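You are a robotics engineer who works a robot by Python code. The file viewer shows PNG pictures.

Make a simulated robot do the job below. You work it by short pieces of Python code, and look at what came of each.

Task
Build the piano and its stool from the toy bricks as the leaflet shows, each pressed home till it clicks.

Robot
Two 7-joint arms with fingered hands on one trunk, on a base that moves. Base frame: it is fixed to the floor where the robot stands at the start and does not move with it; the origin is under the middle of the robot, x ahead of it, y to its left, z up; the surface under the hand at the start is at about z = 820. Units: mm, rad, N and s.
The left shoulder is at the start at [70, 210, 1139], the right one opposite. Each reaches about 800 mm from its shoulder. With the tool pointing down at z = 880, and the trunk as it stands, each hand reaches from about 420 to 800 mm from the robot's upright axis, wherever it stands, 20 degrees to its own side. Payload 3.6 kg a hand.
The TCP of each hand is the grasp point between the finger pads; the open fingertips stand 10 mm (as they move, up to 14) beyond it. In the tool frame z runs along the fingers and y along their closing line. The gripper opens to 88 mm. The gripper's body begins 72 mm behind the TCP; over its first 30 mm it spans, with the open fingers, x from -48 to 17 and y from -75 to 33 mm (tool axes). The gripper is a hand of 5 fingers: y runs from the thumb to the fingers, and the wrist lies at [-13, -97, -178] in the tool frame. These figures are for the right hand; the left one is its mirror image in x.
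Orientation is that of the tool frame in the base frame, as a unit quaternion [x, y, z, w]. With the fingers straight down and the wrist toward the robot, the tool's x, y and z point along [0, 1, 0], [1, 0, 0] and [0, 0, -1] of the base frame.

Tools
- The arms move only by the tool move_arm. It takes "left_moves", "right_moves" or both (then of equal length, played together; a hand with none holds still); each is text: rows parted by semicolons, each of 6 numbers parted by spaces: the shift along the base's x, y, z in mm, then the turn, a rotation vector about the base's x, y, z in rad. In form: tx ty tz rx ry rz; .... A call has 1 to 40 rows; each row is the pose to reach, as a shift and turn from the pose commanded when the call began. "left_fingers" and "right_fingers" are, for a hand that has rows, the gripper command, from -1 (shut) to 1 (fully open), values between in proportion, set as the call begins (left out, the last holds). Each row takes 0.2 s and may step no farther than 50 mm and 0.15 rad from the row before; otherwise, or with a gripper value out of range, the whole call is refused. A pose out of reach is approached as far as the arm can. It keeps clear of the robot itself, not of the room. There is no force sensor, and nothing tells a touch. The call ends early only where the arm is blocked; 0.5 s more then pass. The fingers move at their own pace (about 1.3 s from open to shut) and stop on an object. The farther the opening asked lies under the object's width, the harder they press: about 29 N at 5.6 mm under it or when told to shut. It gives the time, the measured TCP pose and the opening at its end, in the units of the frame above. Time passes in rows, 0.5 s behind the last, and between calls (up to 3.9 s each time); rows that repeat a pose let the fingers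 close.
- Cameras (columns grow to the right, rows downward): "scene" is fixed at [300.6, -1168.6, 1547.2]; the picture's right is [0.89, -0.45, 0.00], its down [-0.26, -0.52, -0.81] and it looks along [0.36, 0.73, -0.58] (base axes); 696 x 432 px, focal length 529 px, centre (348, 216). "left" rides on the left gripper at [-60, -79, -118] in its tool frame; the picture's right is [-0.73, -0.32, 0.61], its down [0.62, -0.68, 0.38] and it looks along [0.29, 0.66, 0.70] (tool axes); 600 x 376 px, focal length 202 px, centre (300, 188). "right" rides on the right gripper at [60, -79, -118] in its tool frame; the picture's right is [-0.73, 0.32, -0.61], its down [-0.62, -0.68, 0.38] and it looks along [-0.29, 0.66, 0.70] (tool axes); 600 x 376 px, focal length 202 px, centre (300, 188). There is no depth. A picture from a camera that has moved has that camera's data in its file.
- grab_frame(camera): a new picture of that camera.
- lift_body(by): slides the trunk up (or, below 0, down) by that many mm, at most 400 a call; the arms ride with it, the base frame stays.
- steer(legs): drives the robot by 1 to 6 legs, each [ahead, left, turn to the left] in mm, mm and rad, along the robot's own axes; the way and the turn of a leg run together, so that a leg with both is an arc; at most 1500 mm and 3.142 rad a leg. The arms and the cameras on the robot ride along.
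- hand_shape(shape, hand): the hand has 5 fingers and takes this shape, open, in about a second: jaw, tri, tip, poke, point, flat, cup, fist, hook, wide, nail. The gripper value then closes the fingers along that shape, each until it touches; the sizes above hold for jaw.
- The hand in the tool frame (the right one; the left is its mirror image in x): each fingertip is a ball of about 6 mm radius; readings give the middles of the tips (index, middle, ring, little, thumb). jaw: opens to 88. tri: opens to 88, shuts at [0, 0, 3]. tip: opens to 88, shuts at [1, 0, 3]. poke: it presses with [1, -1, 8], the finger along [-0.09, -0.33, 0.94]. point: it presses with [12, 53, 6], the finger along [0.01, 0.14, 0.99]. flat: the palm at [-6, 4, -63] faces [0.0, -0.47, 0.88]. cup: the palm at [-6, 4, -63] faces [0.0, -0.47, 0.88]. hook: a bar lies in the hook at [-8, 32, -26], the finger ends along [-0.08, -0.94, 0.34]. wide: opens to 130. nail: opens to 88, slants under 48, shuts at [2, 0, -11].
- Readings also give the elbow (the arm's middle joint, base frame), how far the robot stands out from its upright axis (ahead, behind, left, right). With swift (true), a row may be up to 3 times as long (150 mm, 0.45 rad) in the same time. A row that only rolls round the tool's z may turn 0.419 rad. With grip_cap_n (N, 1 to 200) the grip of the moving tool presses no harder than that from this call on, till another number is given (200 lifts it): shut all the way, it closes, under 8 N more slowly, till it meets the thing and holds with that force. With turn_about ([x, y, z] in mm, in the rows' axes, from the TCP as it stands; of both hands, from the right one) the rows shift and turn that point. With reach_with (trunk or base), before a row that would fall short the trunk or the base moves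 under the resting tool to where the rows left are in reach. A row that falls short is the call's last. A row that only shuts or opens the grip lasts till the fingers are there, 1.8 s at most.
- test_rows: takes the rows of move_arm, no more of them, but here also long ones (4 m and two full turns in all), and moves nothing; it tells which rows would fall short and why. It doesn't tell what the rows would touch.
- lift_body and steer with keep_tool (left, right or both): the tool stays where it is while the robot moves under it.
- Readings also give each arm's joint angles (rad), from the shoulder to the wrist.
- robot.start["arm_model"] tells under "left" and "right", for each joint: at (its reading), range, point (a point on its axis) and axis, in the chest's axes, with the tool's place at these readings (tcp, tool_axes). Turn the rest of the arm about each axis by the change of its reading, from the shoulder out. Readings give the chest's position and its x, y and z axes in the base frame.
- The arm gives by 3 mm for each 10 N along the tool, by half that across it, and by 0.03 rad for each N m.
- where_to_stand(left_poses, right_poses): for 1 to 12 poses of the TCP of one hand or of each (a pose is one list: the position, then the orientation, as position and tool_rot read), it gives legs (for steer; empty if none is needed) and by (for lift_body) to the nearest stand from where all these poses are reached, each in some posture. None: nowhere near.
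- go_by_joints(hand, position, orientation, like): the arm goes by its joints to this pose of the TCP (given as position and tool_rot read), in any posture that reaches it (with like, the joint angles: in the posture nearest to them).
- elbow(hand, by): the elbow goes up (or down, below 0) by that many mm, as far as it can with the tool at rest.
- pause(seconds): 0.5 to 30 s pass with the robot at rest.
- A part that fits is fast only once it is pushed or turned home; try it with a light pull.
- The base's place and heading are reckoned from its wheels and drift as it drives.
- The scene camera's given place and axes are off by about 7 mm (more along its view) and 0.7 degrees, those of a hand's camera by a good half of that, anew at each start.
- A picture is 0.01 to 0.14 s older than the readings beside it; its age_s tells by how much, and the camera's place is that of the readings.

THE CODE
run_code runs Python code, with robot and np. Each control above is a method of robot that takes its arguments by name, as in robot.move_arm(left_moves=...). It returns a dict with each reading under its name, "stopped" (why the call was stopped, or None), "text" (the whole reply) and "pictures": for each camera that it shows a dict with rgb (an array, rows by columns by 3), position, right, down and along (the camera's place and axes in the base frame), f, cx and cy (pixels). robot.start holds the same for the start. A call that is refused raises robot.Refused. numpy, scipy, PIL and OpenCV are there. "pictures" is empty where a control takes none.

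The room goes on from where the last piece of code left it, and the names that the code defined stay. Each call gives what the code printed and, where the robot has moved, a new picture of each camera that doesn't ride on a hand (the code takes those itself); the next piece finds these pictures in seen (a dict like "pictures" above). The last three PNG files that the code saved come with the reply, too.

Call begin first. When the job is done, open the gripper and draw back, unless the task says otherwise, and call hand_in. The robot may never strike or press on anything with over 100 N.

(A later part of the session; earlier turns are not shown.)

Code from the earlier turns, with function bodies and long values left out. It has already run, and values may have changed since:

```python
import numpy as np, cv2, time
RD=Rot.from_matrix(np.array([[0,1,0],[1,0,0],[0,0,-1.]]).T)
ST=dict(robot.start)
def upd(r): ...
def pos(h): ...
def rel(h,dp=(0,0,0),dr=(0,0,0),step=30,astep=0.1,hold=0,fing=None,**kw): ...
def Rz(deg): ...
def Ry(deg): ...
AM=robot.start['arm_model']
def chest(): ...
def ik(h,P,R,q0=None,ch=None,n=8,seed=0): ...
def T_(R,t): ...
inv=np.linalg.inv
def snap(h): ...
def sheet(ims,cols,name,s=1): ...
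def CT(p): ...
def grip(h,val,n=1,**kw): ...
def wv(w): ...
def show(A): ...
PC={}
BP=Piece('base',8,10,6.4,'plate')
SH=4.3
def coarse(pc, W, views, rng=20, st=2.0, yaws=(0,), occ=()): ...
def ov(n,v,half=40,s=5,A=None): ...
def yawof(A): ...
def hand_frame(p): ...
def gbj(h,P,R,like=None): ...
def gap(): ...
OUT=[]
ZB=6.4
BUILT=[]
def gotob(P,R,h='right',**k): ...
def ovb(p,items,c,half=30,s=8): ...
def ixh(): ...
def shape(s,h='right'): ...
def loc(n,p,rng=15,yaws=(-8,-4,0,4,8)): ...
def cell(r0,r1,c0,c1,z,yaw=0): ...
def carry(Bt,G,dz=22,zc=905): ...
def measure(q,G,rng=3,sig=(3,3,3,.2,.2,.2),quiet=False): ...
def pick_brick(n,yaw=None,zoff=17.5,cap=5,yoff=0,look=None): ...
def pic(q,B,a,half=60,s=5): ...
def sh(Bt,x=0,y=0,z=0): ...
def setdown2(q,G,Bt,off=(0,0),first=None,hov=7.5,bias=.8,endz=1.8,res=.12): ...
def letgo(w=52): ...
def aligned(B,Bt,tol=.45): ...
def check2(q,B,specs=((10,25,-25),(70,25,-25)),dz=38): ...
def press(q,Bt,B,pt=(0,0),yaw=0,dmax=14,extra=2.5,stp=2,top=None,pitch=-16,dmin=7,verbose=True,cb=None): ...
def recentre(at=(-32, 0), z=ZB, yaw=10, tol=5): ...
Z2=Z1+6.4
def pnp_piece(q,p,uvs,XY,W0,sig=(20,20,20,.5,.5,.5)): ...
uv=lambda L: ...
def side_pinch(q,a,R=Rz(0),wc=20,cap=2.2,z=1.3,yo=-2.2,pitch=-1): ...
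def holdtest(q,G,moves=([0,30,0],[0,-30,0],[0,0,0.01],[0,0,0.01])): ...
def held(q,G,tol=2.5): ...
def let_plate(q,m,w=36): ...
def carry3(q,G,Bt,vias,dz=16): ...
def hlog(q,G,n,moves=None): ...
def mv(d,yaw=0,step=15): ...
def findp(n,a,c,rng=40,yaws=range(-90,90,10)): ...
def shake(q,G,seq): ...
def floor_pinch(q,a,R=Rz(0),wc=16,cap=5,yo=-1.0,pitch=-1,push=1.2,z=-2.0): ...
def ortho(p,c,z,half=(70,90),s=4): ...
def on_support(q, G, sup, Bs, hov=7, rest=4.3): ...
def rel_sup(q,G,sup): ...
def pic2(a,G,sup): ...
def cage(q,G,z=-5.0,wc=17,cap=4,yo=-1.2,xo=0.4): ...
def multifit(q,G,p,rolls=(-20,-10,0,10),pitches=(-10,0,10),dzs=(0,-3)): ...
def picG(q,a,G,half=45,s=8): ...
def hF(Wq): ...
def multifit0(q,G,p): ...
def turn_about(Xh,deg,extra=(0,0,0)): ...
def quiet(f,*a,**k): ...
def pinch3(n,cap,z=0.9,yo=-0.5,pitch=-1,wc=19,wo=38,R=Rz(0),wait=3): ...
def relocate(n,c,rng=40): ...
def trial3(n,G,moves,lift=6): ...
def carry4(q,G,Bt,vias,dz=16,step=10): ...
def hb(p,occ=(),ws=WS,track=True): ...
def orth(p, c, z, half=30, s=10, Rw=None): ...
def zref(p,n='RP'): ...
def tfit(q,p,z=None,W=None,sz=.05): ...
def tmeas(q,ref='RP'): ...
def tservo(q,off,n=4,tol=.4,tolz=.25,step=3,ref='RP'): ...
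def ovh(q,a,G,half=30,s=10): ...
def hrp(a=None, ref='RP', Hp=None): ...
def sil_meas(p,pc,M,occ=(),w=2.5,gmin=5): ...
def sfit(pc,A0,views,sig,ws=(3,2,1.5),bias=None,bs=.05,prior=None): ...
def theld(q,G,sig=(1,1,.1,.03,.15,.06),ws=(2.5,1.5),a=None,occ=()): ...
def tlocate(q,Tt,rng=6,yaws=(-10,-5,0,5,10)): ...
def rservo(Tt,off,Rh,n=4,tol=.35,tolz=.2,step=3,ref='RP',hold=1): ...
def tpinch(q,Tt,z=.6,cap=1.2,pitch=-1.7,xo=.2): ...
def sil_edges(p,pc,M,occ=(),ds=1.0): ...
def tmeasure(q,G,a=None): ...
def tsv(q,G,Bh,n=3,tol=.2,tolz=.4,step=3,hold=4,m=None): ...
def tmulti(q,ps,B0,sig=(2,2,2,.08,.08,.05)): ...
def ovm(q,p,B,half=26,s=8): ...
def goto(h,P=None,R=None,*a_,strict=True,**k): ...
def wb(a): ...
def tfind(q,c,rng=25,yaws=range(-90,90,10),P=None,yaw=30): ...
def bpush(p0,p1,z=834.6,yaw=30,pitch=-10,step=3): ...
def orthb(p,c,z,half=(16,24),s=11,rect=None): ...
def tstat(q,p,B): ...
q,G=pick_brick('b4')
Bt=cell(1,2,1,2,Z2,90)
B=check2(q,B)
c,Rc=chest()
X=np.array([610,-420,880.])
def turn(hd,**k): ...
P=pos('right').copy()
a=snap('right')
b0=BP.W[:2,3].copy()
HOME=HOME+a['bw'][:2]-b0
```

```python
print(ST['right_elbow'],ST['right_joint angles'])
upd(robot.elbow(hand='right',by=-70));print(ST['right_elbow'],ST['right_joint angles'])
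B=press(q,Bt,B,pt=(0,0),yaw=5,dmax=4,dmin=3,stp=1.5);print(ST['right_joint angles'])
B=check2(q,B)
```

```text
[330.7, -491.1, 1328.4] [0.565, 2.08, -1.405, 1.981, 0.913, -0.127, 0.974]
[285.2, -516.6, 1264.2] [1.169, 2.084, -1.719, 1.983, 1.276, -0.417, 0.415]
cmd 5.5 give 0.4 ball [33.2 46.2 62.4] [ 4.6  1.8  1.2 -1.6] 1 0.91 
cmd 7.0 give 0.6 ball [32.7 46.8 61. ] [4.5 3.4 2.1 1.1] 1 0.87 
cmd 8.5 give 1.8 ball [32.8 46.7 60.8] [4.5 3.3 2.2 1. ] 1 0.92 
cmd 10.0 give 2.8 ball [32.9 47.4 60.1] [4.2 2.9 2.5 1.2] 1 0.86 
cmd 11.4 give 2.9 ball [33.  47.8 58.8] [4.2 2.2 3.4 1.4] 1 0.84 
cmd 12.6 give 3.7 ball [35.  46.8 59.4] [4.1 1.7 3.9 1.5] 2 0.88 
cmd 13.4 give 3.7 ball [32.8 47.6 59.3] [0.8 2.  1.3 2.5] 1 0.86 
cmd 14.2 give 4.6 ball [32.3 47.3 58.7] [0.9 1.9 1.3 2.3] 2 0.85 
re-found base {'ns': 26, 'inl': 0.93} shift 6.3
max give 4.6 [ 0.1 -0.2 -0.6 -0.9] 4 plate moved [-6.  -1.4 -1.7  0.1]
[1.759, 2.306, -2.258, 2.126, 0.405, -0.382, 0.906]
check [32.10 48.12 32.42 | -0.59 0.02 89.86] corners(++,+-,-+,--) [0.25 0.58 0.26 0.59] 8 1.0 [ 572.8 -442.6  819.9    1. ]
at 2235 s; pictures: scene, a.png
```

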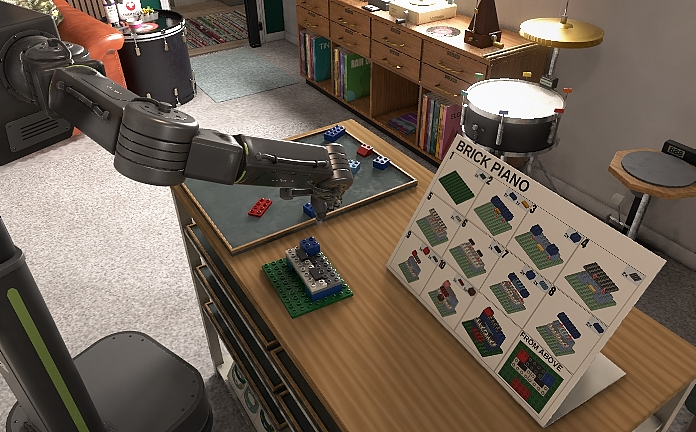

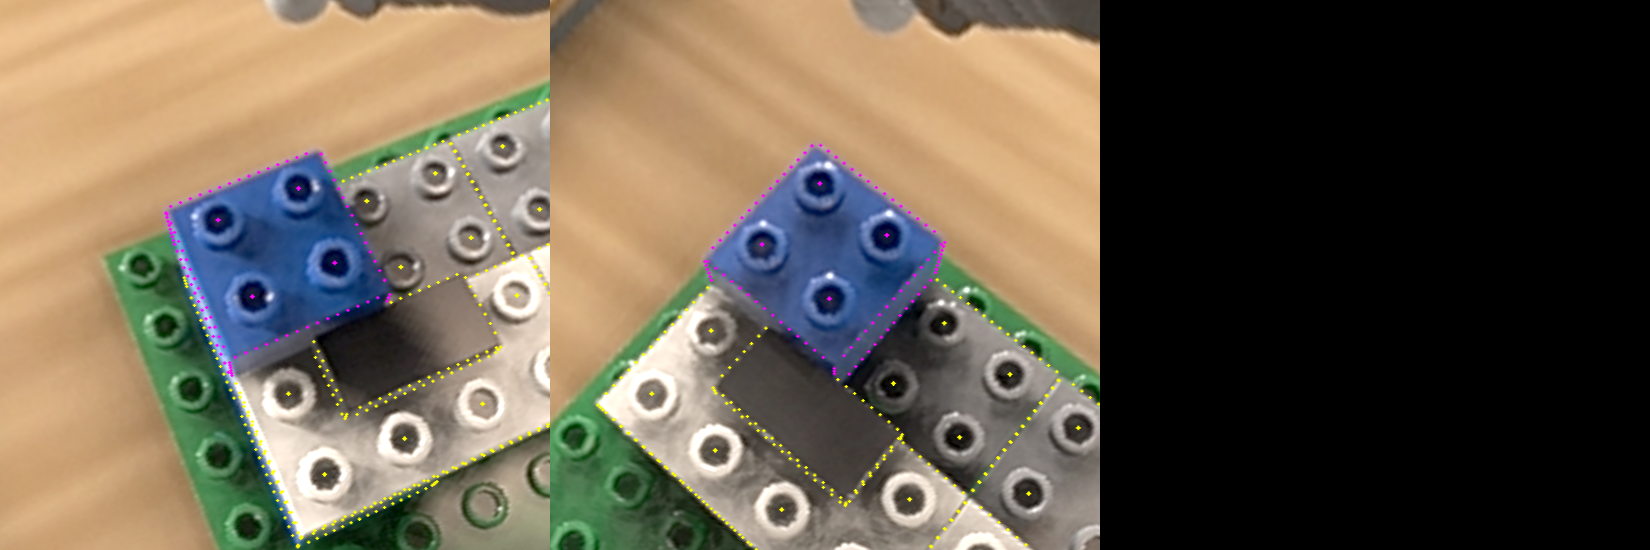

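```python
def refind(occ=()):
    goto('right',np.r_[BP.W[:2,3]+[40,15],945],Rz(10)*RD,step=30,astep=.14,hold=1);a=snap('right');b0=BP.W[:2,3].copy()
    hb(a,occ=[(r,inv(CT(a))@BP.W@B_) for r,B_ in occ]);print('plate',a['bw'].round(1),a['inf'],'shift',(a['bw'][:2]-b0).round(1),ST['right_joint angles'])
    global HOME;HOME=HOME+a['bw'][:2]-b0;BP.W=T_(Rz(a['bw'][3]),np.r_[a['bw'][:2],818.6]);return a
goto('right',[660,-330,945],Rz(25)*RD,step=30,astep=.14)
turn(10);a=refind([(q,B)])
B=press(q,Bt,B,pt=(0,0),yaw=8,dmax=12,dmin=11,stp=2.5);print(ST['right_joint angles'])
B=check2(q,B)
```

```text
base [98.6, -56.9, 0.187] [ 554.8 -482.   944.8]
re-found base {'ns': 53, 'inl': 0.8} shift 5.0
plate [ 575.4 -439.3  818.6    1.5] {'ns': 53, 'inl': 0.8} shift [3.3 3.8] [1.169, 1.674, -1.52, 1.937, 1.176, -0.623, 0.482]
cmd 6.5 give 1.2 ball [32.8 48.6 58.1] [0.9 2.2 0.7 1.9] 1 0.88 
cmd 9.0 give 2.9 ball [32.3 47.9 57.3] [1.  2.2 0.7 1.9] 1 0.85 
cmd 11.5 give 5.3 ball [32.5 47.9 57.1] [0.8 1.5 0.6 1.3] 1 0.89 
cmd 14.0 give 7.5 ball [31.  48.1 56.6] [0.9 1.1 0.1 0.3] 1 0.86 
cmd 16.5 give 9.9 ball [32.3 47.3 57.2] [ 0.8  0.8 -0.   0. ] 1 0.88 
cmd 18.8 give 12.1 ball [31.9 47.6 57.3] [ 0.6  0.7 -0.2 -0.1] 2 0.84 
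re-found base {'ns': 31, 'inl': 0.93} shift 3.4
max give 12.1 [ 0.2 -0.7 -1.1 -2. ] 4 plate moved [ 7.4  0.1  0.5 -1.8]
[1.183, 1.634, -1.827, 2.019, 0.007, -0.401, 1.562]
check [31.80 47.90 32.15 | 0.55 0.11 89.97] corners(++,+-,-+,--) [ 0.27 -0.04  0.33  0.02] 8 0.88 [ 581.8 -440.1  820.6   -0.3]
at 2259 s; pictures: scene, a.png
```

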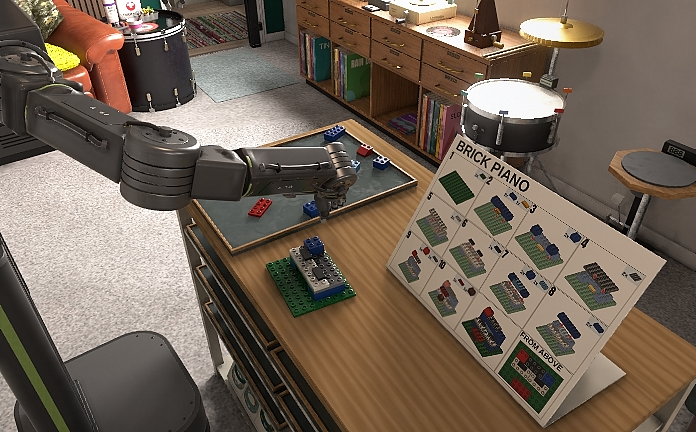

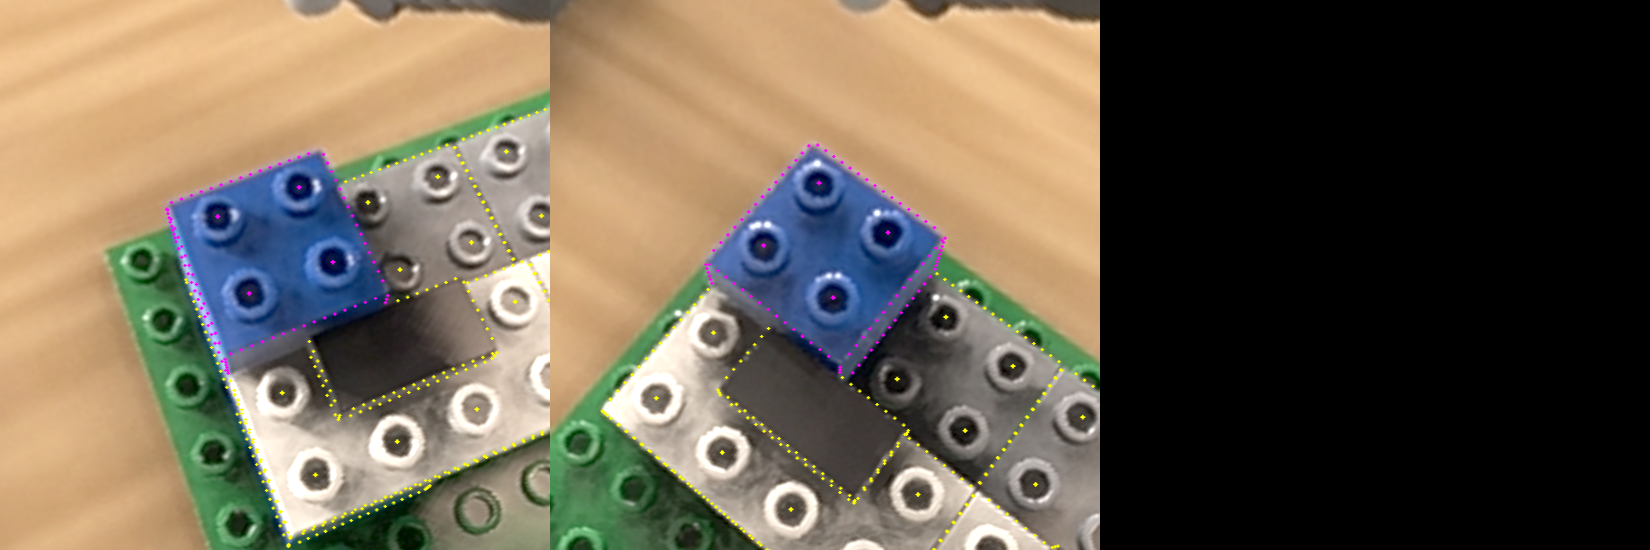

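```python
q.B=Bt.copy();BUILT.append(q)
goto('right',[640,-330,945],Rz(5)*RD,step=30,astep=.14)
shape('tri');grip('right',wv(46),2,grip_cap_n=5)
turn(34);print(ST['chest position'])
q=PC['LB'];print(goto('right',[833,-111,845],Rz(40.5)*RD,test=True)[:100])
q,G=pick_brick('LB',zoff=17.5);print(gap(),ST['right_fingertips'],ST['right_joint angles'])
```

```text
base [99.6, -56.8, 0.582] [703.9 -98.7 945.4]
[100.7, -55.8, 1218.7]
every row is in reach
right fingertips at the last pose, as now bent (base frame): [[851.0, -86.0, 8
LB [833.33 -105.81 826.71 | -0.12 -0.12 40.68] sc 0.83 166 7 0.97 [0.131 0.09  0.253]
LB [833.32 -105.80 826.71 | -0.11 -0.13 40.69] sc 0.86 166 7 0.97 [0.131 0.089 0.253]
LB [833.02 -106.75 824.58 | -0.17 -0.06 40.51] sc 0.80 129 6 0.96 [0.16  0.097 0.262]
LB [834.01 -107.16 826.03 | -0.15 -0.09 40.59] sc 0.76 128 5 0.96 [0.172 0.101 0.258]
LB [833.96 -108.49 825.82 | -0.12 -0.06 40.54] sc 0.76 127 5 0.97 [0.168 0.094 0.244]
hand in piece [0.02 0.23 17.00 | 0.02 -0.22 0.24]
shut 2274.0 25.7 26.9 [-2.72 0.56 -16.41 | -0.21 -0.01 -1.75] 4 0.97 [ 18.5  18.3 -21.4] [3.5 4.1 2.6]
up8 2274.8 25.7 26.9 [-2.69 0.67 -16.53 | 0.09 0.12 -1.65] 4 0.95 [ 18.5  18.3 -21.4] [3.5 4.1 2.6]
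26.9 [[6.7, 18.5, 3.5], [-6.7, 18.3, 4.1], [-20.5, -4.3, -53.2], [-30.8, -6.4, -57.5], [0.5, -21.4, 2.6]] [1.173, 1.103, -1.609, 1.199, 1.571, -0.483, -0.044]
at 2275 s; pictures: scene, a.png
```

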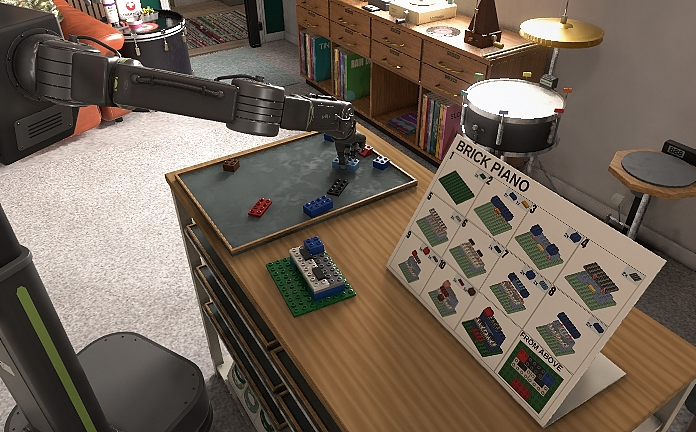

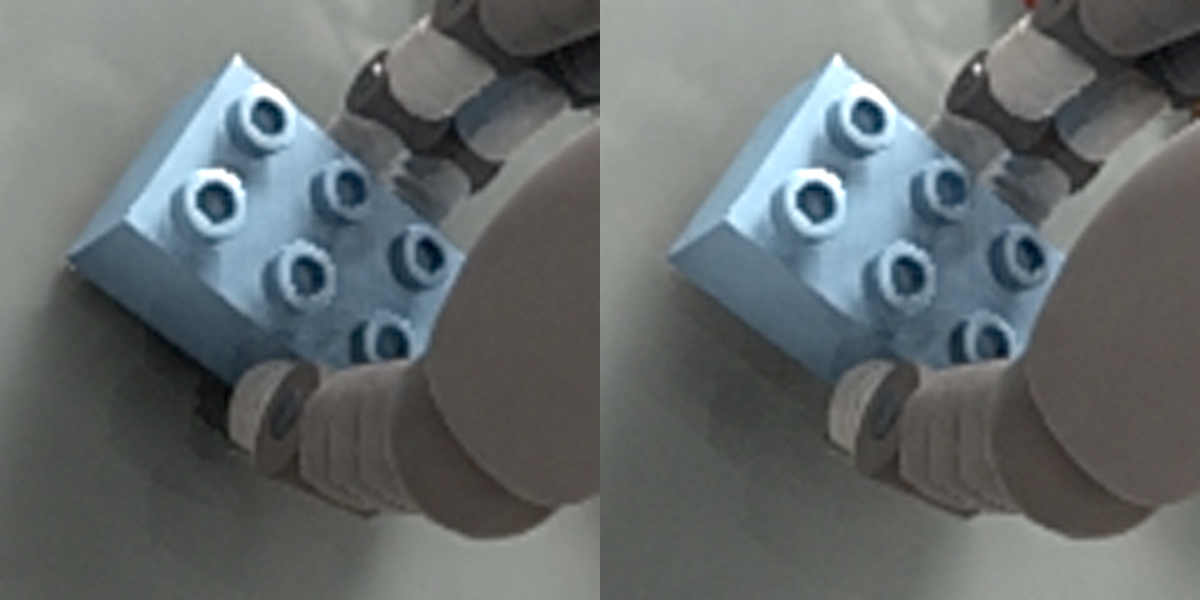

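```python
def bring(Bt,G,dz=32,zc=925):
    goto('right',np.r_[pos('right')[:2],880],step=15)
    goto('right',[700,-150,zc],Rz(25)*RD,step=35,astep=.12)
    turn(12);carry(Bt,G,dz=dz,zc=zc)
Bt=cell(1,2,3,6,Z2,0)
bring(sh(Bt,2.5,-2.5),G);m=measure(q,G);G=m[1];print(ST['right_joint angles'])
sheet([pic(q,m[3],m[0],60,6)],1,'a.png')
```

```text
base [93.9, -56.6, 0.208] [ 625.3 -361.9  926.4]
t 2282.7 gap 26.6 G [-2.81 1.00 -16.69 | 1.41 0.05 -1.15] 4 0.94  B [34.06 -2.66 64.62 | 1.17 0.01 0.45] 46 0.9 [ 582.6 -438.1  817.7   -0.3]
[1.119, 1.658, -1.607, 1.89, 0.92, -0.562, 0.822]
at 2283 s; pictures: scene, a.png
```

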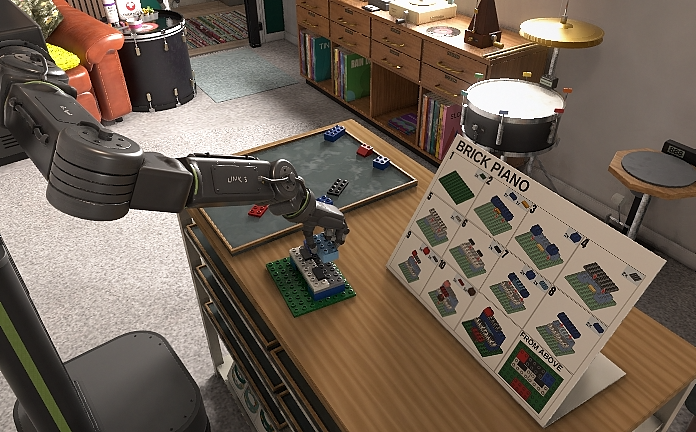

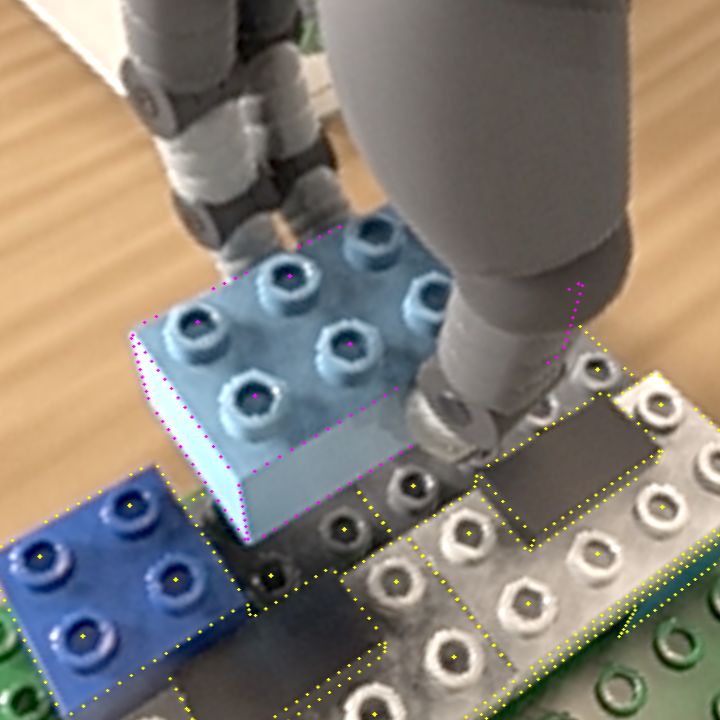

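```python
OUT.clear()
p,B=setdown2(q,G,Bt,off=(2,-2),first=m[0],res=.05,endz=2.4,hov=7.3);print(show(B),gap())
letgo(48);B=check2(q,sh(Bt,z=3.3));print(aligned(B,Bt));OUT.clear()
```

```text
sv 1 [34.36 -1.98 39.87 | 0.19 0.11 0.05] [ 582.1 -438.6  819.6   -0.2]
  slip [-0.11 0.10 0.29 | -0.75 -0.32 -0.02] 4
  sv 3 [32.09 -0.12 37.61 | 0.06 0.11 0.06] [ 583.5 -439.8  819.1   -0.2]
  down [32.00 -0.09 37.46 | 0.07 0.15 0.03] slip [ 0.3  0.1 -0.1] [ 583.5 -439.8  819.1   -0.2]
  down [32.07 -0.15 37.44 | 0.05 0.18 0.03] slip [ 0.3  0.  -0.1] [ 583.5 -439.8  819.    -0.2]
  down [31.53 0.47 36.83 | 0.05 0.28 0.04] slip [ 0.4 -0.2  0.2] [ 582.2 -438.1  818.8   -0.2]
  down [31.48 0.86 36.66 | 0.02 0.31 0.01] slip [ 0.3 -0.5  0.3] [ 582.3 -438.2  818.7   -0.2]
  down [31.66 0.76 36.60 | 0.05 0.42 -0.04] slip [ 0.2 -0.3  0.4] [ 582.5 -438.6  819.1   -0.2]
  down [31.72 0.82 36.49 | 0.03 0.49 -0.06] slip [ 0.1 -0.4  0.5] [ 582.5 -438.6  819.1   -0.2]
  down [31.64 0.72 36.43 | 0.01 0.54 -0.03] slip [ 0.2 -0.5  0.4] [ 582.5 -438.5  819.1   -0.2]
[32.21 -0.09 36.18 | 0.50 1.95 0.36] 26.8
check [32.00 0.13 36.22 | 0.07 5.34 0.12] corners(++,+-,-+,--) [2.78 2.7  5.74 5.66] 15 1.0 [ 588.  -444.1  821.     0.1]
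True
at 2298 s; pictures: scene, a.png
```

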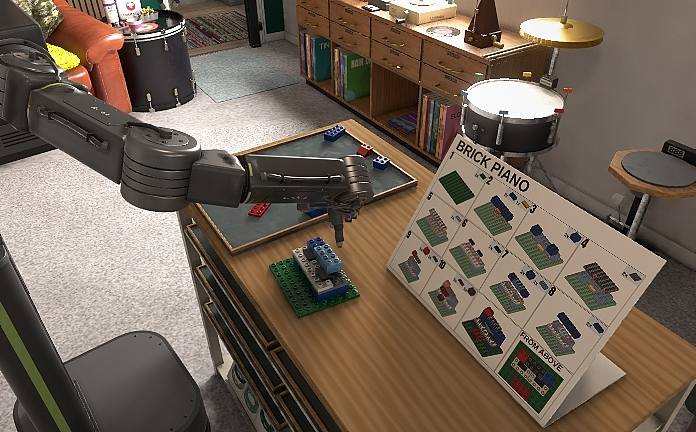

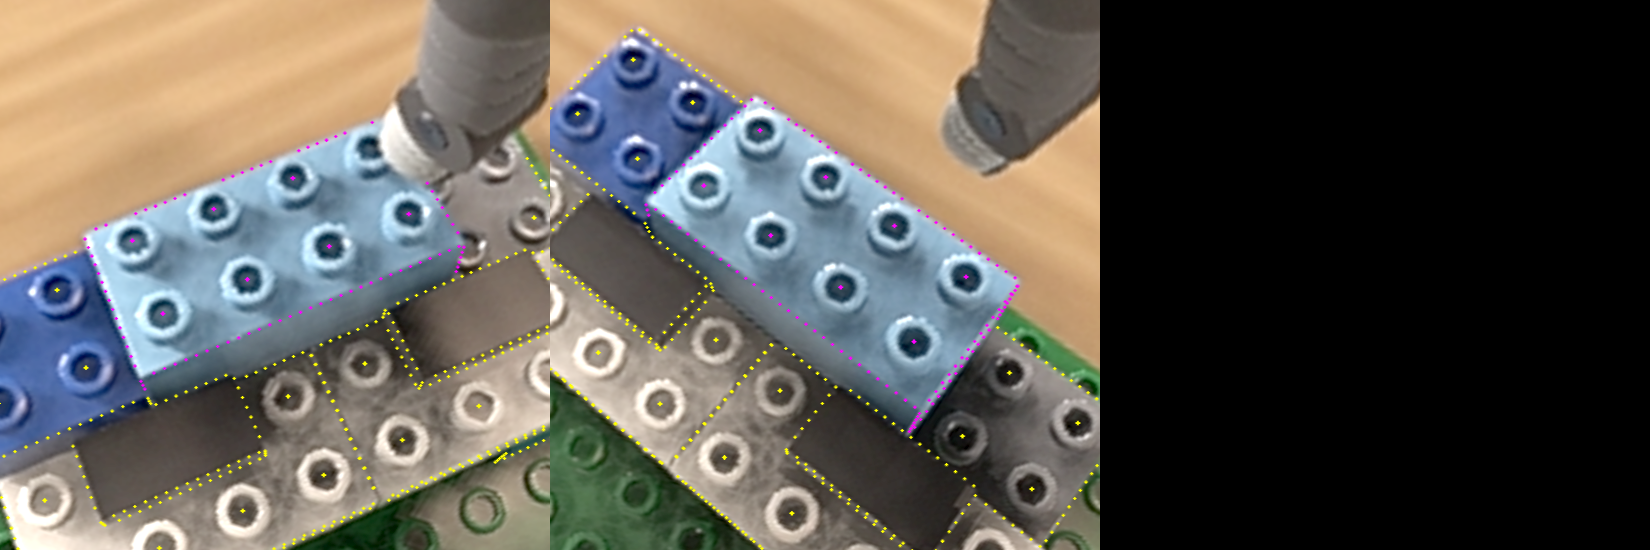

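```python
B=press(q,Bt,B,pt=(0,0),yaw=8,dmax=6,dmin=5,stp=1.5)
B=check2(q,B)
```

```text
cmd 5.5 give -0.1 ball [33.7  0.2 61.6] [3.6 4.6 4.3 5.3] 3 1.0 
cmd 7.0 give 1.3 ball [33.3  0.2 61.5] [3.6 4.5 4.  4.9] 3 1.0 
cmd 8.5 give 2.4 ball [33.9  0.2 61.1] [3.2 4.3 3.9 4.9] 3 1.0 
cmd 10.0 give 3.7 ball [34.   1.  61.1] [2.6 4.3 3.6 5.2] 3 1.0 
cmd 11.5 give 3.8 ball [34.8  0.9 59.7] [2.7 4.7 3.1 5.1] 1 1.0 
cmd 13.0 give 5.2 ball [35.1  0.7 59.2] [0.6 2.2 4.  5.5] 4 0.75 
cmd 14.0 give 6.2 ball [34.9  1.2 59.1] [0.6 1.6 3.9 5. ] 4 0.75 
re-found base {'ns': 30, 'inl': 0.94} shift 9.4
re-found base {'ns': 33, 'inl': 0.94} shift 7.1
max give 6.2 [0.3 0.7 4.  4.4] 7 plate moved [-6.5 -0.5  0.7 -0. ]
check [31.90 0.15 33.82 | -0.07 7.41 0.10] corners(++,+-,-+,--) [-0.27 -0.19  3.83  3.91] 16 1.0 [ 582.6 -445.5  818.    -0.1]
at 2321 s; pictures: scene, a.png
```

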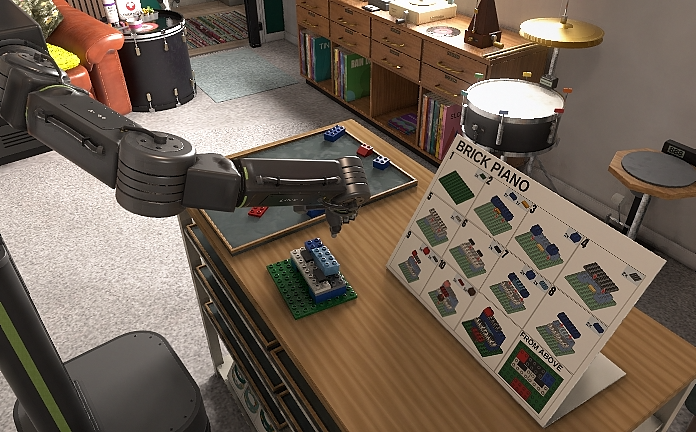

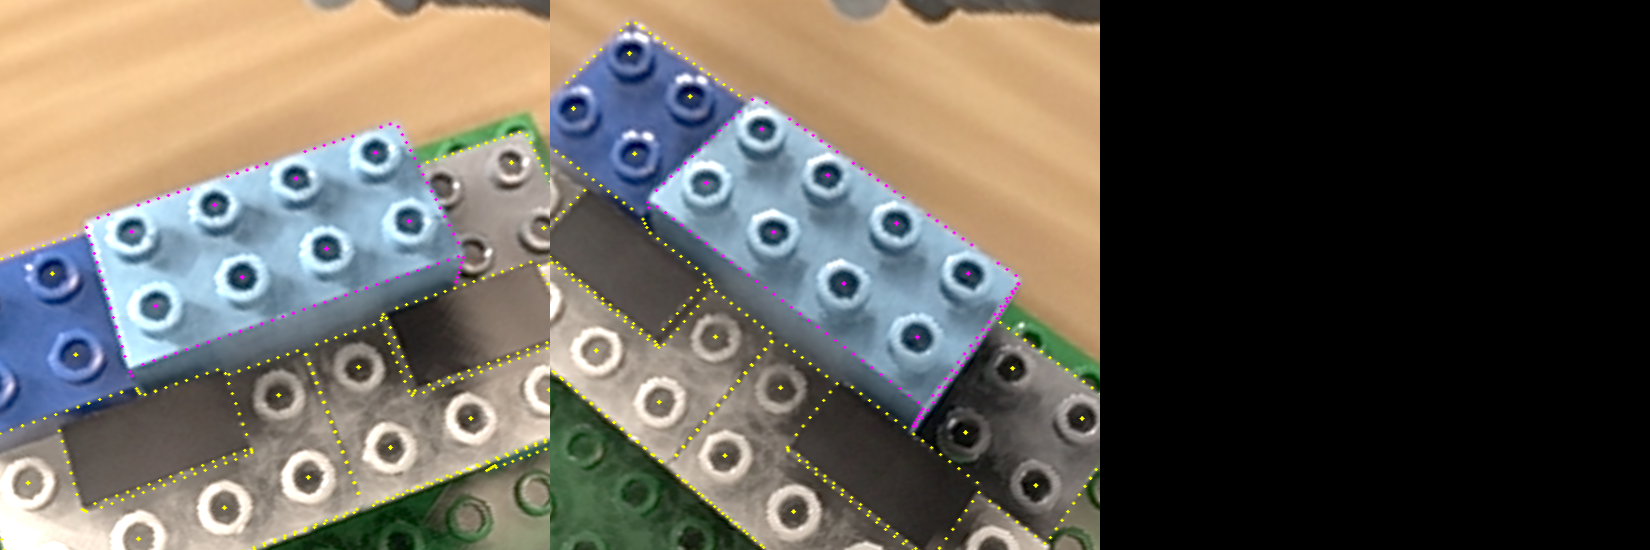

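```python
B=press(q,Bt,B,pt=(-8,-8),top=q.h+SH,yaw=8,dmax=14,dmin=12,stp=2.5)
B=check2(q,B)
```

```text
cmd 3.5 give 1.2 ball [25.6 -7.4 65.7] [0.5 1.2 4.  4.7] 4 1.0 
cmd 6.0 give 3.4 ball [26.4 -7.  64.8] [0.5 1.5 4.  4.9] 4 1.0 
cmd 8.5 give 5.8 ball [26.6 -7.5 65.8] [0.6 1.5 3.9 4.8] 4 1.0 
cmd 11.0 give 6.2 ball [24.1 -7.5 63.2] [2.  2.7 0.1 0.9] 4 1.0 
cmd 13.5 give 8.2 ball [20.3 -4.9 62.5] [1.6 2.2 0.  0.6] 4 1.0 
cmd 16.0 give 10.5 ball [19.  -5.3 63.2] [1.9 2.5 0.1 0.7] 5 0.9 
cmd 18.5 give 13.0 ball [19.6 -5.7 62.7] [1.8 2.5 0.1 0.8] 4 1.0 
cmd 19.7 give 13.7 ball [17.8 -5.5 61.3] [1.8 2.3 0.2 0.7] 4 1.0 
cmd 20.5 give 14.6 ball [18.3 -4.7 62.3] [1.7 2.3 0.2 0.7] 4 1.0 
re-found base {'ns': 40, 'inl': 0.92} shift 7.5
re-found base {'ns': 42, 'inl': 0.93} shift 7.2
max give 14.6 [1.  1.7 0.2 0.9] 5 plate moved [12.4 -1.7  0.4  0.1]
check [32.25 0.17 31.77 | 0.12 -0.13 0.08] corners(++,+-,-+,--) [-0.13 -0.26 -0.2  -0.33] 16 1.0 [ 594.4 -446.2  820.1    0.1]
at 2345 s; pictures: scene, a.png
```

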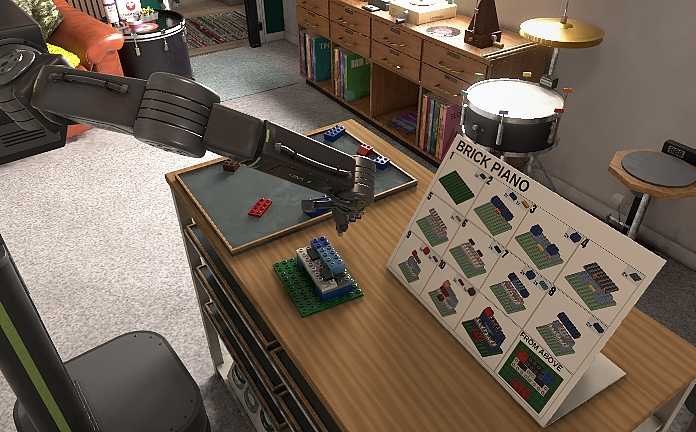

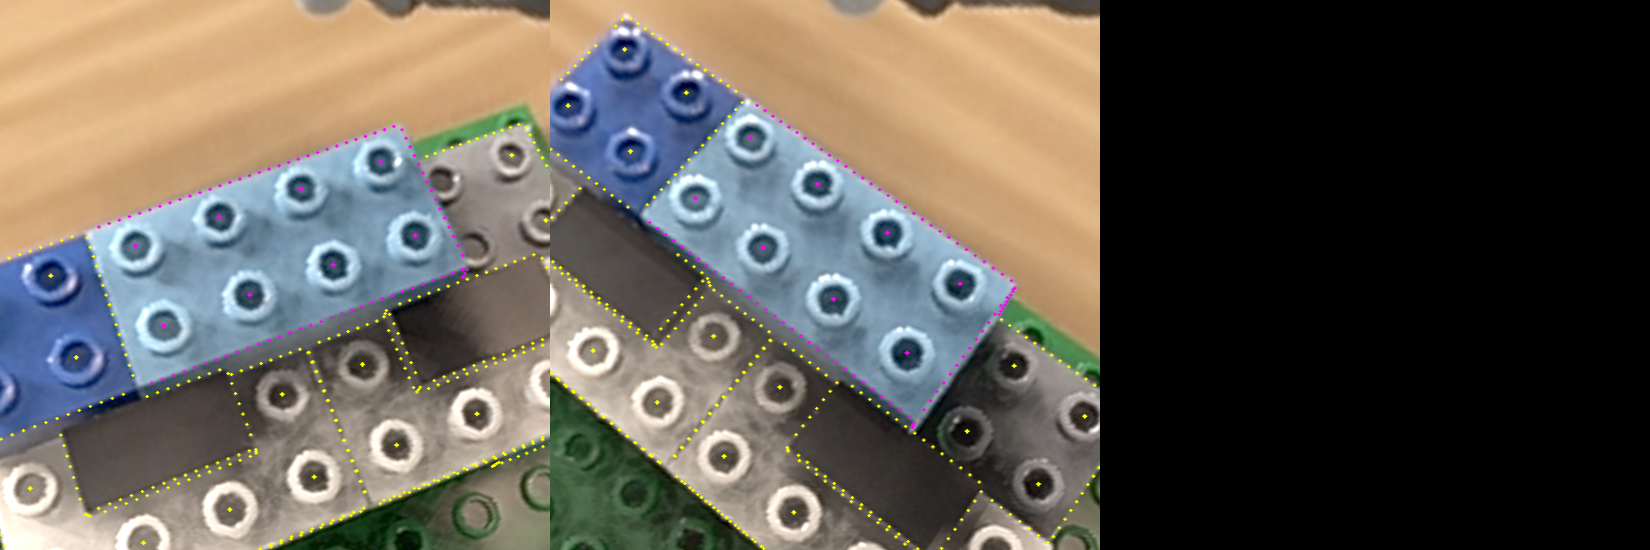

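```python
q.B=Bt.copy();BUILT.append(q);print(HOME)
gotob([-20,0,100],Rz(10)*Ry(-16),step=25,astep=.14)
recentre(at=(-48,0),z=ZB)
goto('right',[560,-420,930],step=25)
goto('right',[640,-330,945],Rz(5)*RD,step=30,astep=.14)
shape('tri');grip('right',wv(46),2,grip_cap_n=5)
turn(38);print(ST['chest position'],ST['right_joint angles'])
print(goto('right',[923,-136,845],Rz(26)*RD,test=True)[:300])
```

```text
[ 579.916 -438.839]
[-46.3  -1.4  15. ] [ 594.6 -444.8  819.    -0. ]
[-49.2  -0.6  14.3] [ 595.6 -445.9  819.1   -0. ]
[-51.6   0.2  14.7] [ 595.2 -445.1  820.4   -0. ]
[-54.    0.6  14.4] [ 594.  -445.3  821.    -0.3]
[-56.5   0.9  14.8] [ 594.  -443.9  819.8   -0.3]
[-56.7   0.8  15.6] [ 593.4 -444.2  820.5   -0.8]
[-69.5   1.3  12.3] [ 601.9 -442.9  821.9   -0.6]
[-72.6   1.3  13.9] [ 601.8 -442.8  820.4   -1.6]
re-found base {'ns': 22, 'inl': 0.79} shift 3.4
[-75.1   0.2  16.6] [ 598.5 -442.2  819.6   -2.2]
[-74.7   2.   15.9] [ 597.3 -442.1  819.1   -2.4]
[-75.    0.4  15.2] [ 597.1 -442.1  820.2   -2.2]
re-found base {'ns': 21, 'inl': 0.83} shift 8.2
[-78.2  -0.2  14.8] [ 590.3 -442.3  818.4   -2.4]
[-78.8   0.7  16. ] [ 589.8 -441.9  819.1   -2.4]
base [94.2, -57.1, 0.661] [706.4 -61.9 947.4]
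[98.7, -54.1, 1216.5] [0.045, 1.127, -0.073, 2.047, 0.792, -1.216, 0.62]
every row is in reach
right fingertips at the last pose, as now bent (base frame): [[946.0, -117.0, 841.0], [952.0, -130.0, 841.0], [927.0, -158.0, 890.0], [930.0, -168.0, 896.0], [896.0, -150.0, 841.0]]
at 2372 s; pictures: scene
```

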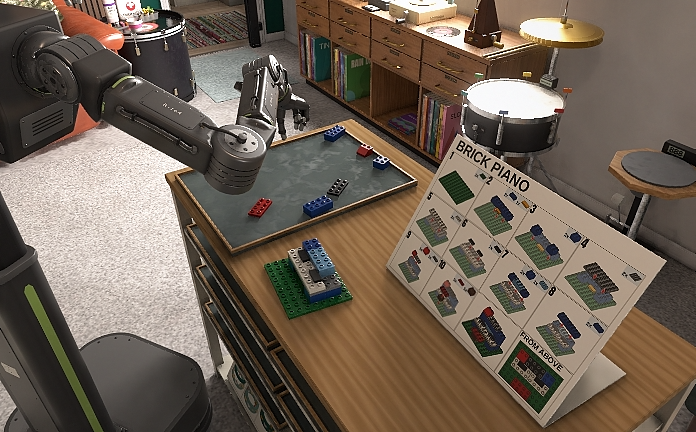

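```python
def refind2(occ=(),go=True,a=None,upd_home=False):
    global HOME
    if go: goto('right',np.r_[BP.W[:2,3]+[45,0],max(945,818+max(b.B[2,3]+b.h for b in BUILT)+60)],Rz(10)*RD,step=30,astep=.14,hold=1)
    a=snap('right') if a is None else a;W0=BP.W.copy();res_=[]
    for dx in (-16,0,16):
        for dy in (-16,0,16):
            BP.W=W0.copy();BP.W[:2,3]+=[dx,dy]
            try:quiet(hb,a,occ=[(r,inv(CT(a))@BP.W@B_) for r,B_ in occ])
            except Exception: continue
            es=np.mean([coarse(b,b.B,[(a,inv(a['Tb']))],0,1,(0,))[1] for b in BUILT[-6:]])
            res_.append((round(a['inf']['inl']*a['inf']['ns'],1),round(es,2),a['bw'].round(1)))
    res_.sort(key=lambda t:-t[0]*t[1]);print(res_[:4]);bw=res_[0][2];BP.W=T_(Rz(bw[3]),np.r_[bw[:2],818.6]);hb(a);return a
a=refind2();print(ST['right_joint angles'])
sheet([ovb(a,[(b,b.B,(255,255,0)) for b in BUILT],np.array([0,0,30.]),80,5)],1,'a.png')
```

```text
[(44.1, np.float64(0.71), array([ 570.4, -446.2,  819.9,   -3.1])), (32.7, np.float64(0.48), array([ 571.3, -430.2,  819.9,   -3.1])), (18.7, np.float64(0.4), array([ 590.2, -445.6,  818.8,   -2.6])), (11.4, np.float64(0.52), array([ 570.5, -455.8,  820.4,   -3.1]))]
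[-0.935, 0.588, 1.286, 1.864, 1.211, -1.166, -0.185]
at 2375 s; pictures: scene, a.png
```

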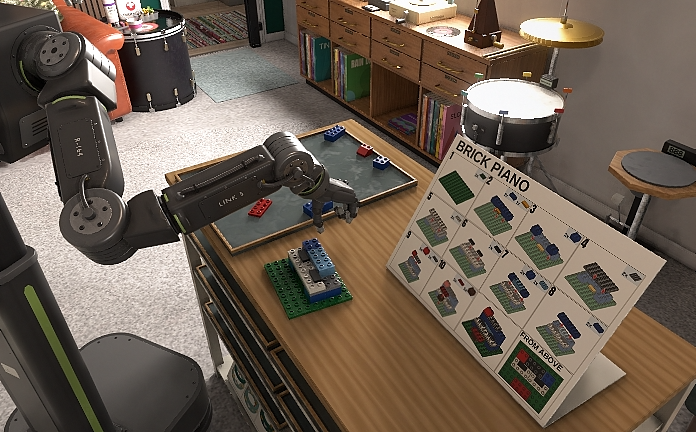

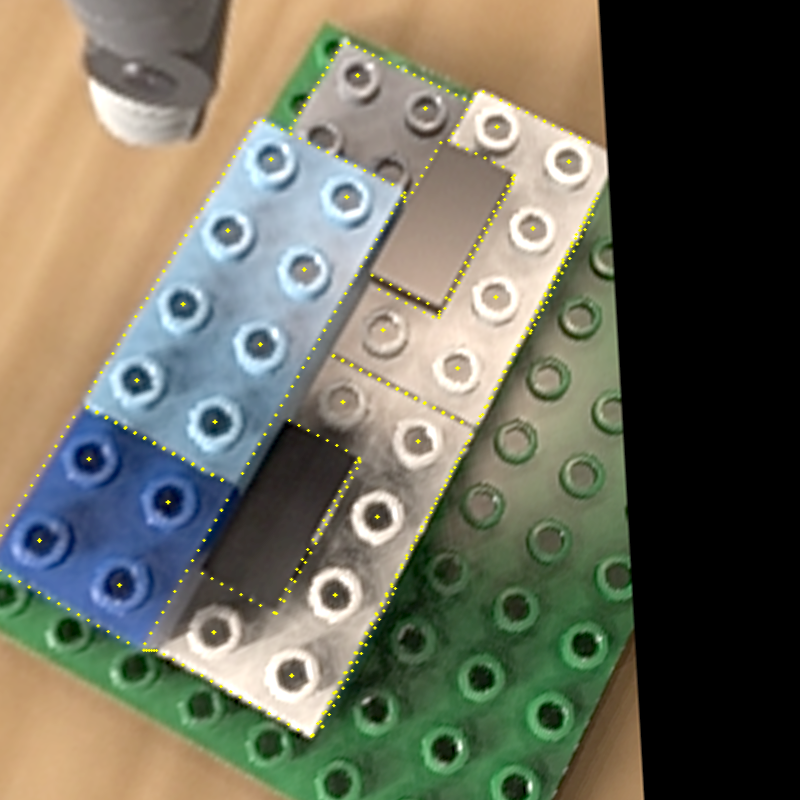

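```python
goto('right',[720,-220,945],Rz(20)*RD,step=35,astep=.14)
gbj('right',[800,-170,960],Rz(26)*RD,[1.0,1.3,-1.3,1.5,1.3,-.7,.2]);print(ST['right_joint angles'])
q=PC['b3'];q.W[:2,3]+=[0,3]
q,G=pick_brick('b3',zoff=18.3,yoff=-4);print(gap(),ST['right_fingertips'],ST['right_joint angles'])
```

```text
[0.253, 1.571, -0.508, 1.674, 1.251, -0.714, 0.485]
b3 [919.97 -139.52 825.87 | -0.16 -0.09 26.33] sc 0.76 135 3 0.96 [0.199 0.147 0.438]
b3 [919.96 -139.52 825.88 | -0.16 -0.08 26.35] sc 0.77 135 3 0.96 [0.2   0.148 0.441]
b3 [921.16 -137.36 825.95 | -0.15 -0.03 26.12] sc 0.75 124 4 0.98 [0.211 0.131 0.331]
b3 [921.08 -139.43 827.29 | -0.21 -0.06 26.28] sc 0.73 118 4 0.98 [0.223 0.135 0.31 ]
b3 [920.17 -137.68 825.92 | -0.22 -0.06 26.32] sc 0.78 116 4 0.98 [0.224 0.134 0.326]
hand in piece [0.14 -3.80 19.43 | 0.25 0.15 0.16]
shut 2387.1 31.6 27.2 [0.88 3.11 -17.76 | -1.33 -0.94 4.19] 3 0.99 [ 21.   27.7 -19.2] [3.  2.7 1.6]
up8 2388.1 28.8 27.7 [1.22 2.76 -18.55 | -1.56 -1.02 4.49] 3 0.99 [ 21.2  22.9 -19.5] [5.1 2.2 3.1]
27.7 [[6.2, 21.2, 5.1], [-7.5, 22.9, 2.2], [-20.7, -6.0, -51.7], [-29.8, -6.8, -57.0], [-0.7, -19.5, 3.1]] [0.824, 0.824, -0.478, 0.604, 1.103, -0.813, -0.328]
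at 2388 s; pictures: scene, a.png
```

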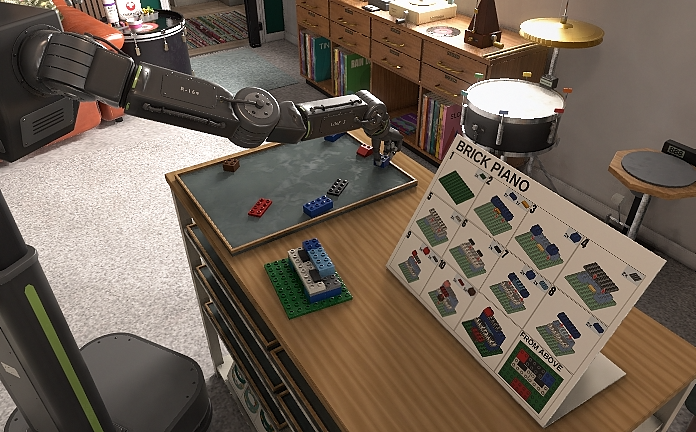

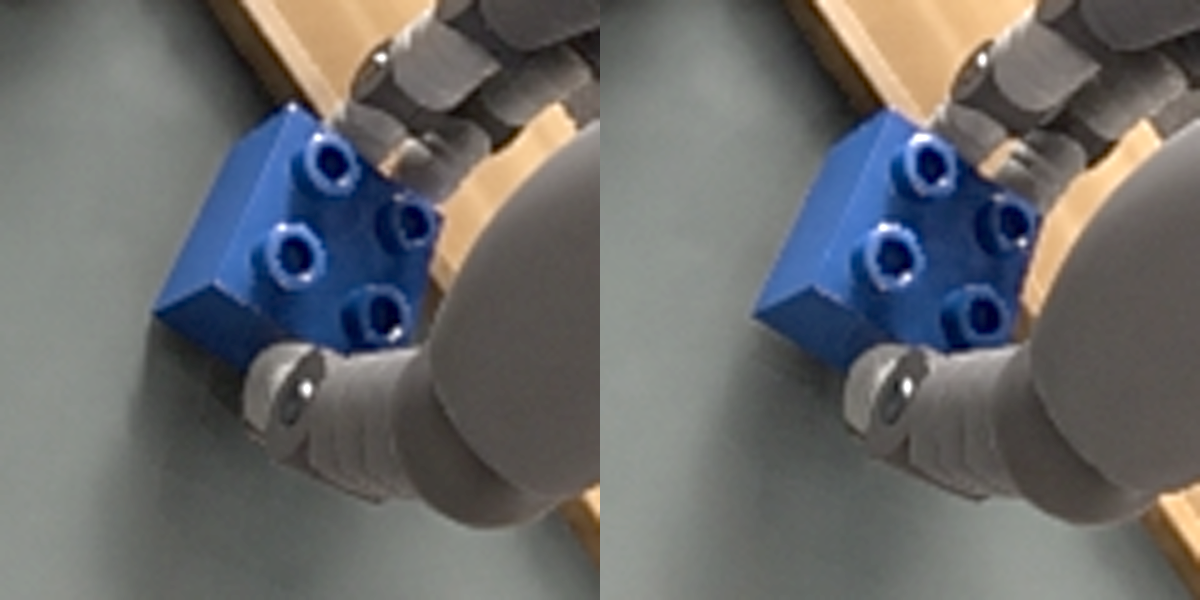

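```python
def stage(q,G,xy,yaw,via=(),zl=8,w=48):
    z=pos('right')[2]
    for v in list(via)+[xy]:
        goto('right',[v[0],v[1],z],Rz(yaw)*RD,step=18,astep=.1);ok,G=held(q,G)
        if not ok:return None
    rel('right',[0,0,.01],hold=2);a=snap('right');zb=(hand_frame(a)@G)[2,3];print('bottom',zb)
    rel('right',[0,0,827.0-zb],step=2.5,hold=2);a=snap('right');q.W=hand_frame(a)@G
    grip('right',wv(w),3);rel('right',[0,0,30],step=8,hold=1);a=snap('right');loc(q.name,a,5);return a
a=stage(q,G,(705,-85),15,via=[(850,-115)])
sheet([ov('b3',a,40,8)],1,'a.png')
```

```text
t 2389.7 gap 26.8 G [-0.05 3.28 -17.00 | -2.26 0.19 2.08] 3 1.0 
t 2392.0 gap 26.8 G [-0.96 4.02 -15.93 | -1.62 0.51 2.46] 3 1.0 
bottom 831.9622893370523
b3 [706.09 -82.02 825.21 | 0.02 -0.01 19.08] sc 0.73 130 4 0.96 [0.186 0.146 0.36 ]
at 2397 s; pictures: scene, a.png
```

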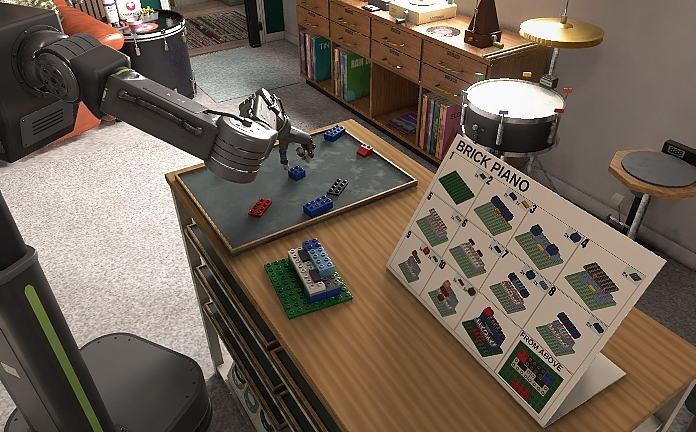

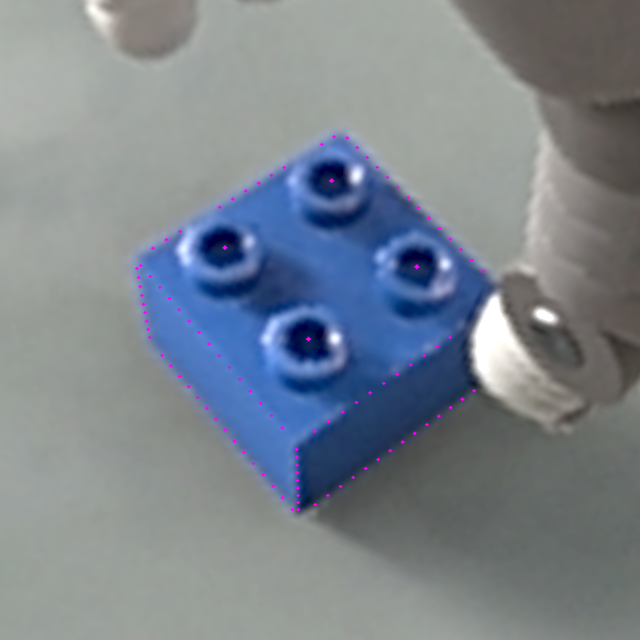

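```python
q,G=pick_brick('b3',zoff=18.4,yoff=-4,look=a);print(gap(),ST['right_fingertips'],ST['right_joint angles'])
Bt=cell(1,2,7,8,Z2,0)
if abs(yawof(G))<3 and gap()>24:
    goto('right',np.r_[pos('right')[:2],880],step=15);goto('right',[700,-130,925],Rz(25)*RD,step=35,astep=.12)
    turn(12);BP.W[:2,3]+=[3,4]
    carry(sh(Bt,2.5,-2.5),G,dz=34,zc=925);m=measure(q,G);G=m[1];print(ST['right_joint angles'])
    sheet([ovb(m[0],[(b,b.B,(255,255,0)) for b in BUILT]+[(q,m[3],(255,0,255))],np.array([16,-20,45.]),70,5)],1,'b.png')
```

```text
b3 [706.10 -82.02 825.20 | 0.02 -0.01 19.08] sc 0.78 130 4 0.96 [0.186 0.146 0.359]
b3 [704.40 -83.26 824.62 | 0.03 -0.02 19.11] sc 0.71 128 4 0.97 [0.188 0.125 0.303]
b3 [704.86 -82.39 824.25 | 0.09 -0.01 19.23] sc 0.73 119 4 0.96 [0.201 0.127 0.292]
b3 [704.86 -82.39 824.24 | 0.10 -0.02 19.24] sc 0.71 119 4 0.96 [0.202 0.127 0.294]
hand in piece [0.31 -3.88 17.88 | -0.20 0.18 -0.04]
shut 2400.7 27.7 26.8 [-1.86 3.33 -17.82 | -0.14 -0.71 1.91] 3 0.95 [ 17.7  17.5 -22.1] [2.8 2.7 1.7]
up8 2401.6 27.3 27.7 [-2.28 3.46 -17.52 | -0.36 -0.46 1.80] 3 0.94 [ 17.7  17.5 -23. ] [2.8 2.7 1.9]
27.7 [[8.5, 17.7, 2.8], [-7.3, 17.5, 2.7], [-20.7, -6.2, -52.9], [-29.9, -7.4, -57.0], [0.1, -23.0, 1.9]] [0.044, 1.218, -0.433, 1.941, 0.522, -0.979, 1.073]
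base [98.7, -55.2, 0.227] [ 610.4 -377.5  926.9]
t 2408.2 gap 27.7 G [-2.47 3.55 -17.50 | 0.19 -0.21 1.95] 3 0.94  B [33.64 -51.84 65.37 | 0.78 0.19 -0.21] 51 0.85 [ 575.5 -441.6  819.    -2.6]
[-0.061, 1.885, -0.733, 1.81, 0.794, -0.239, 1.257]
at 2408 s; pictures: scene, a.png, b.png
```

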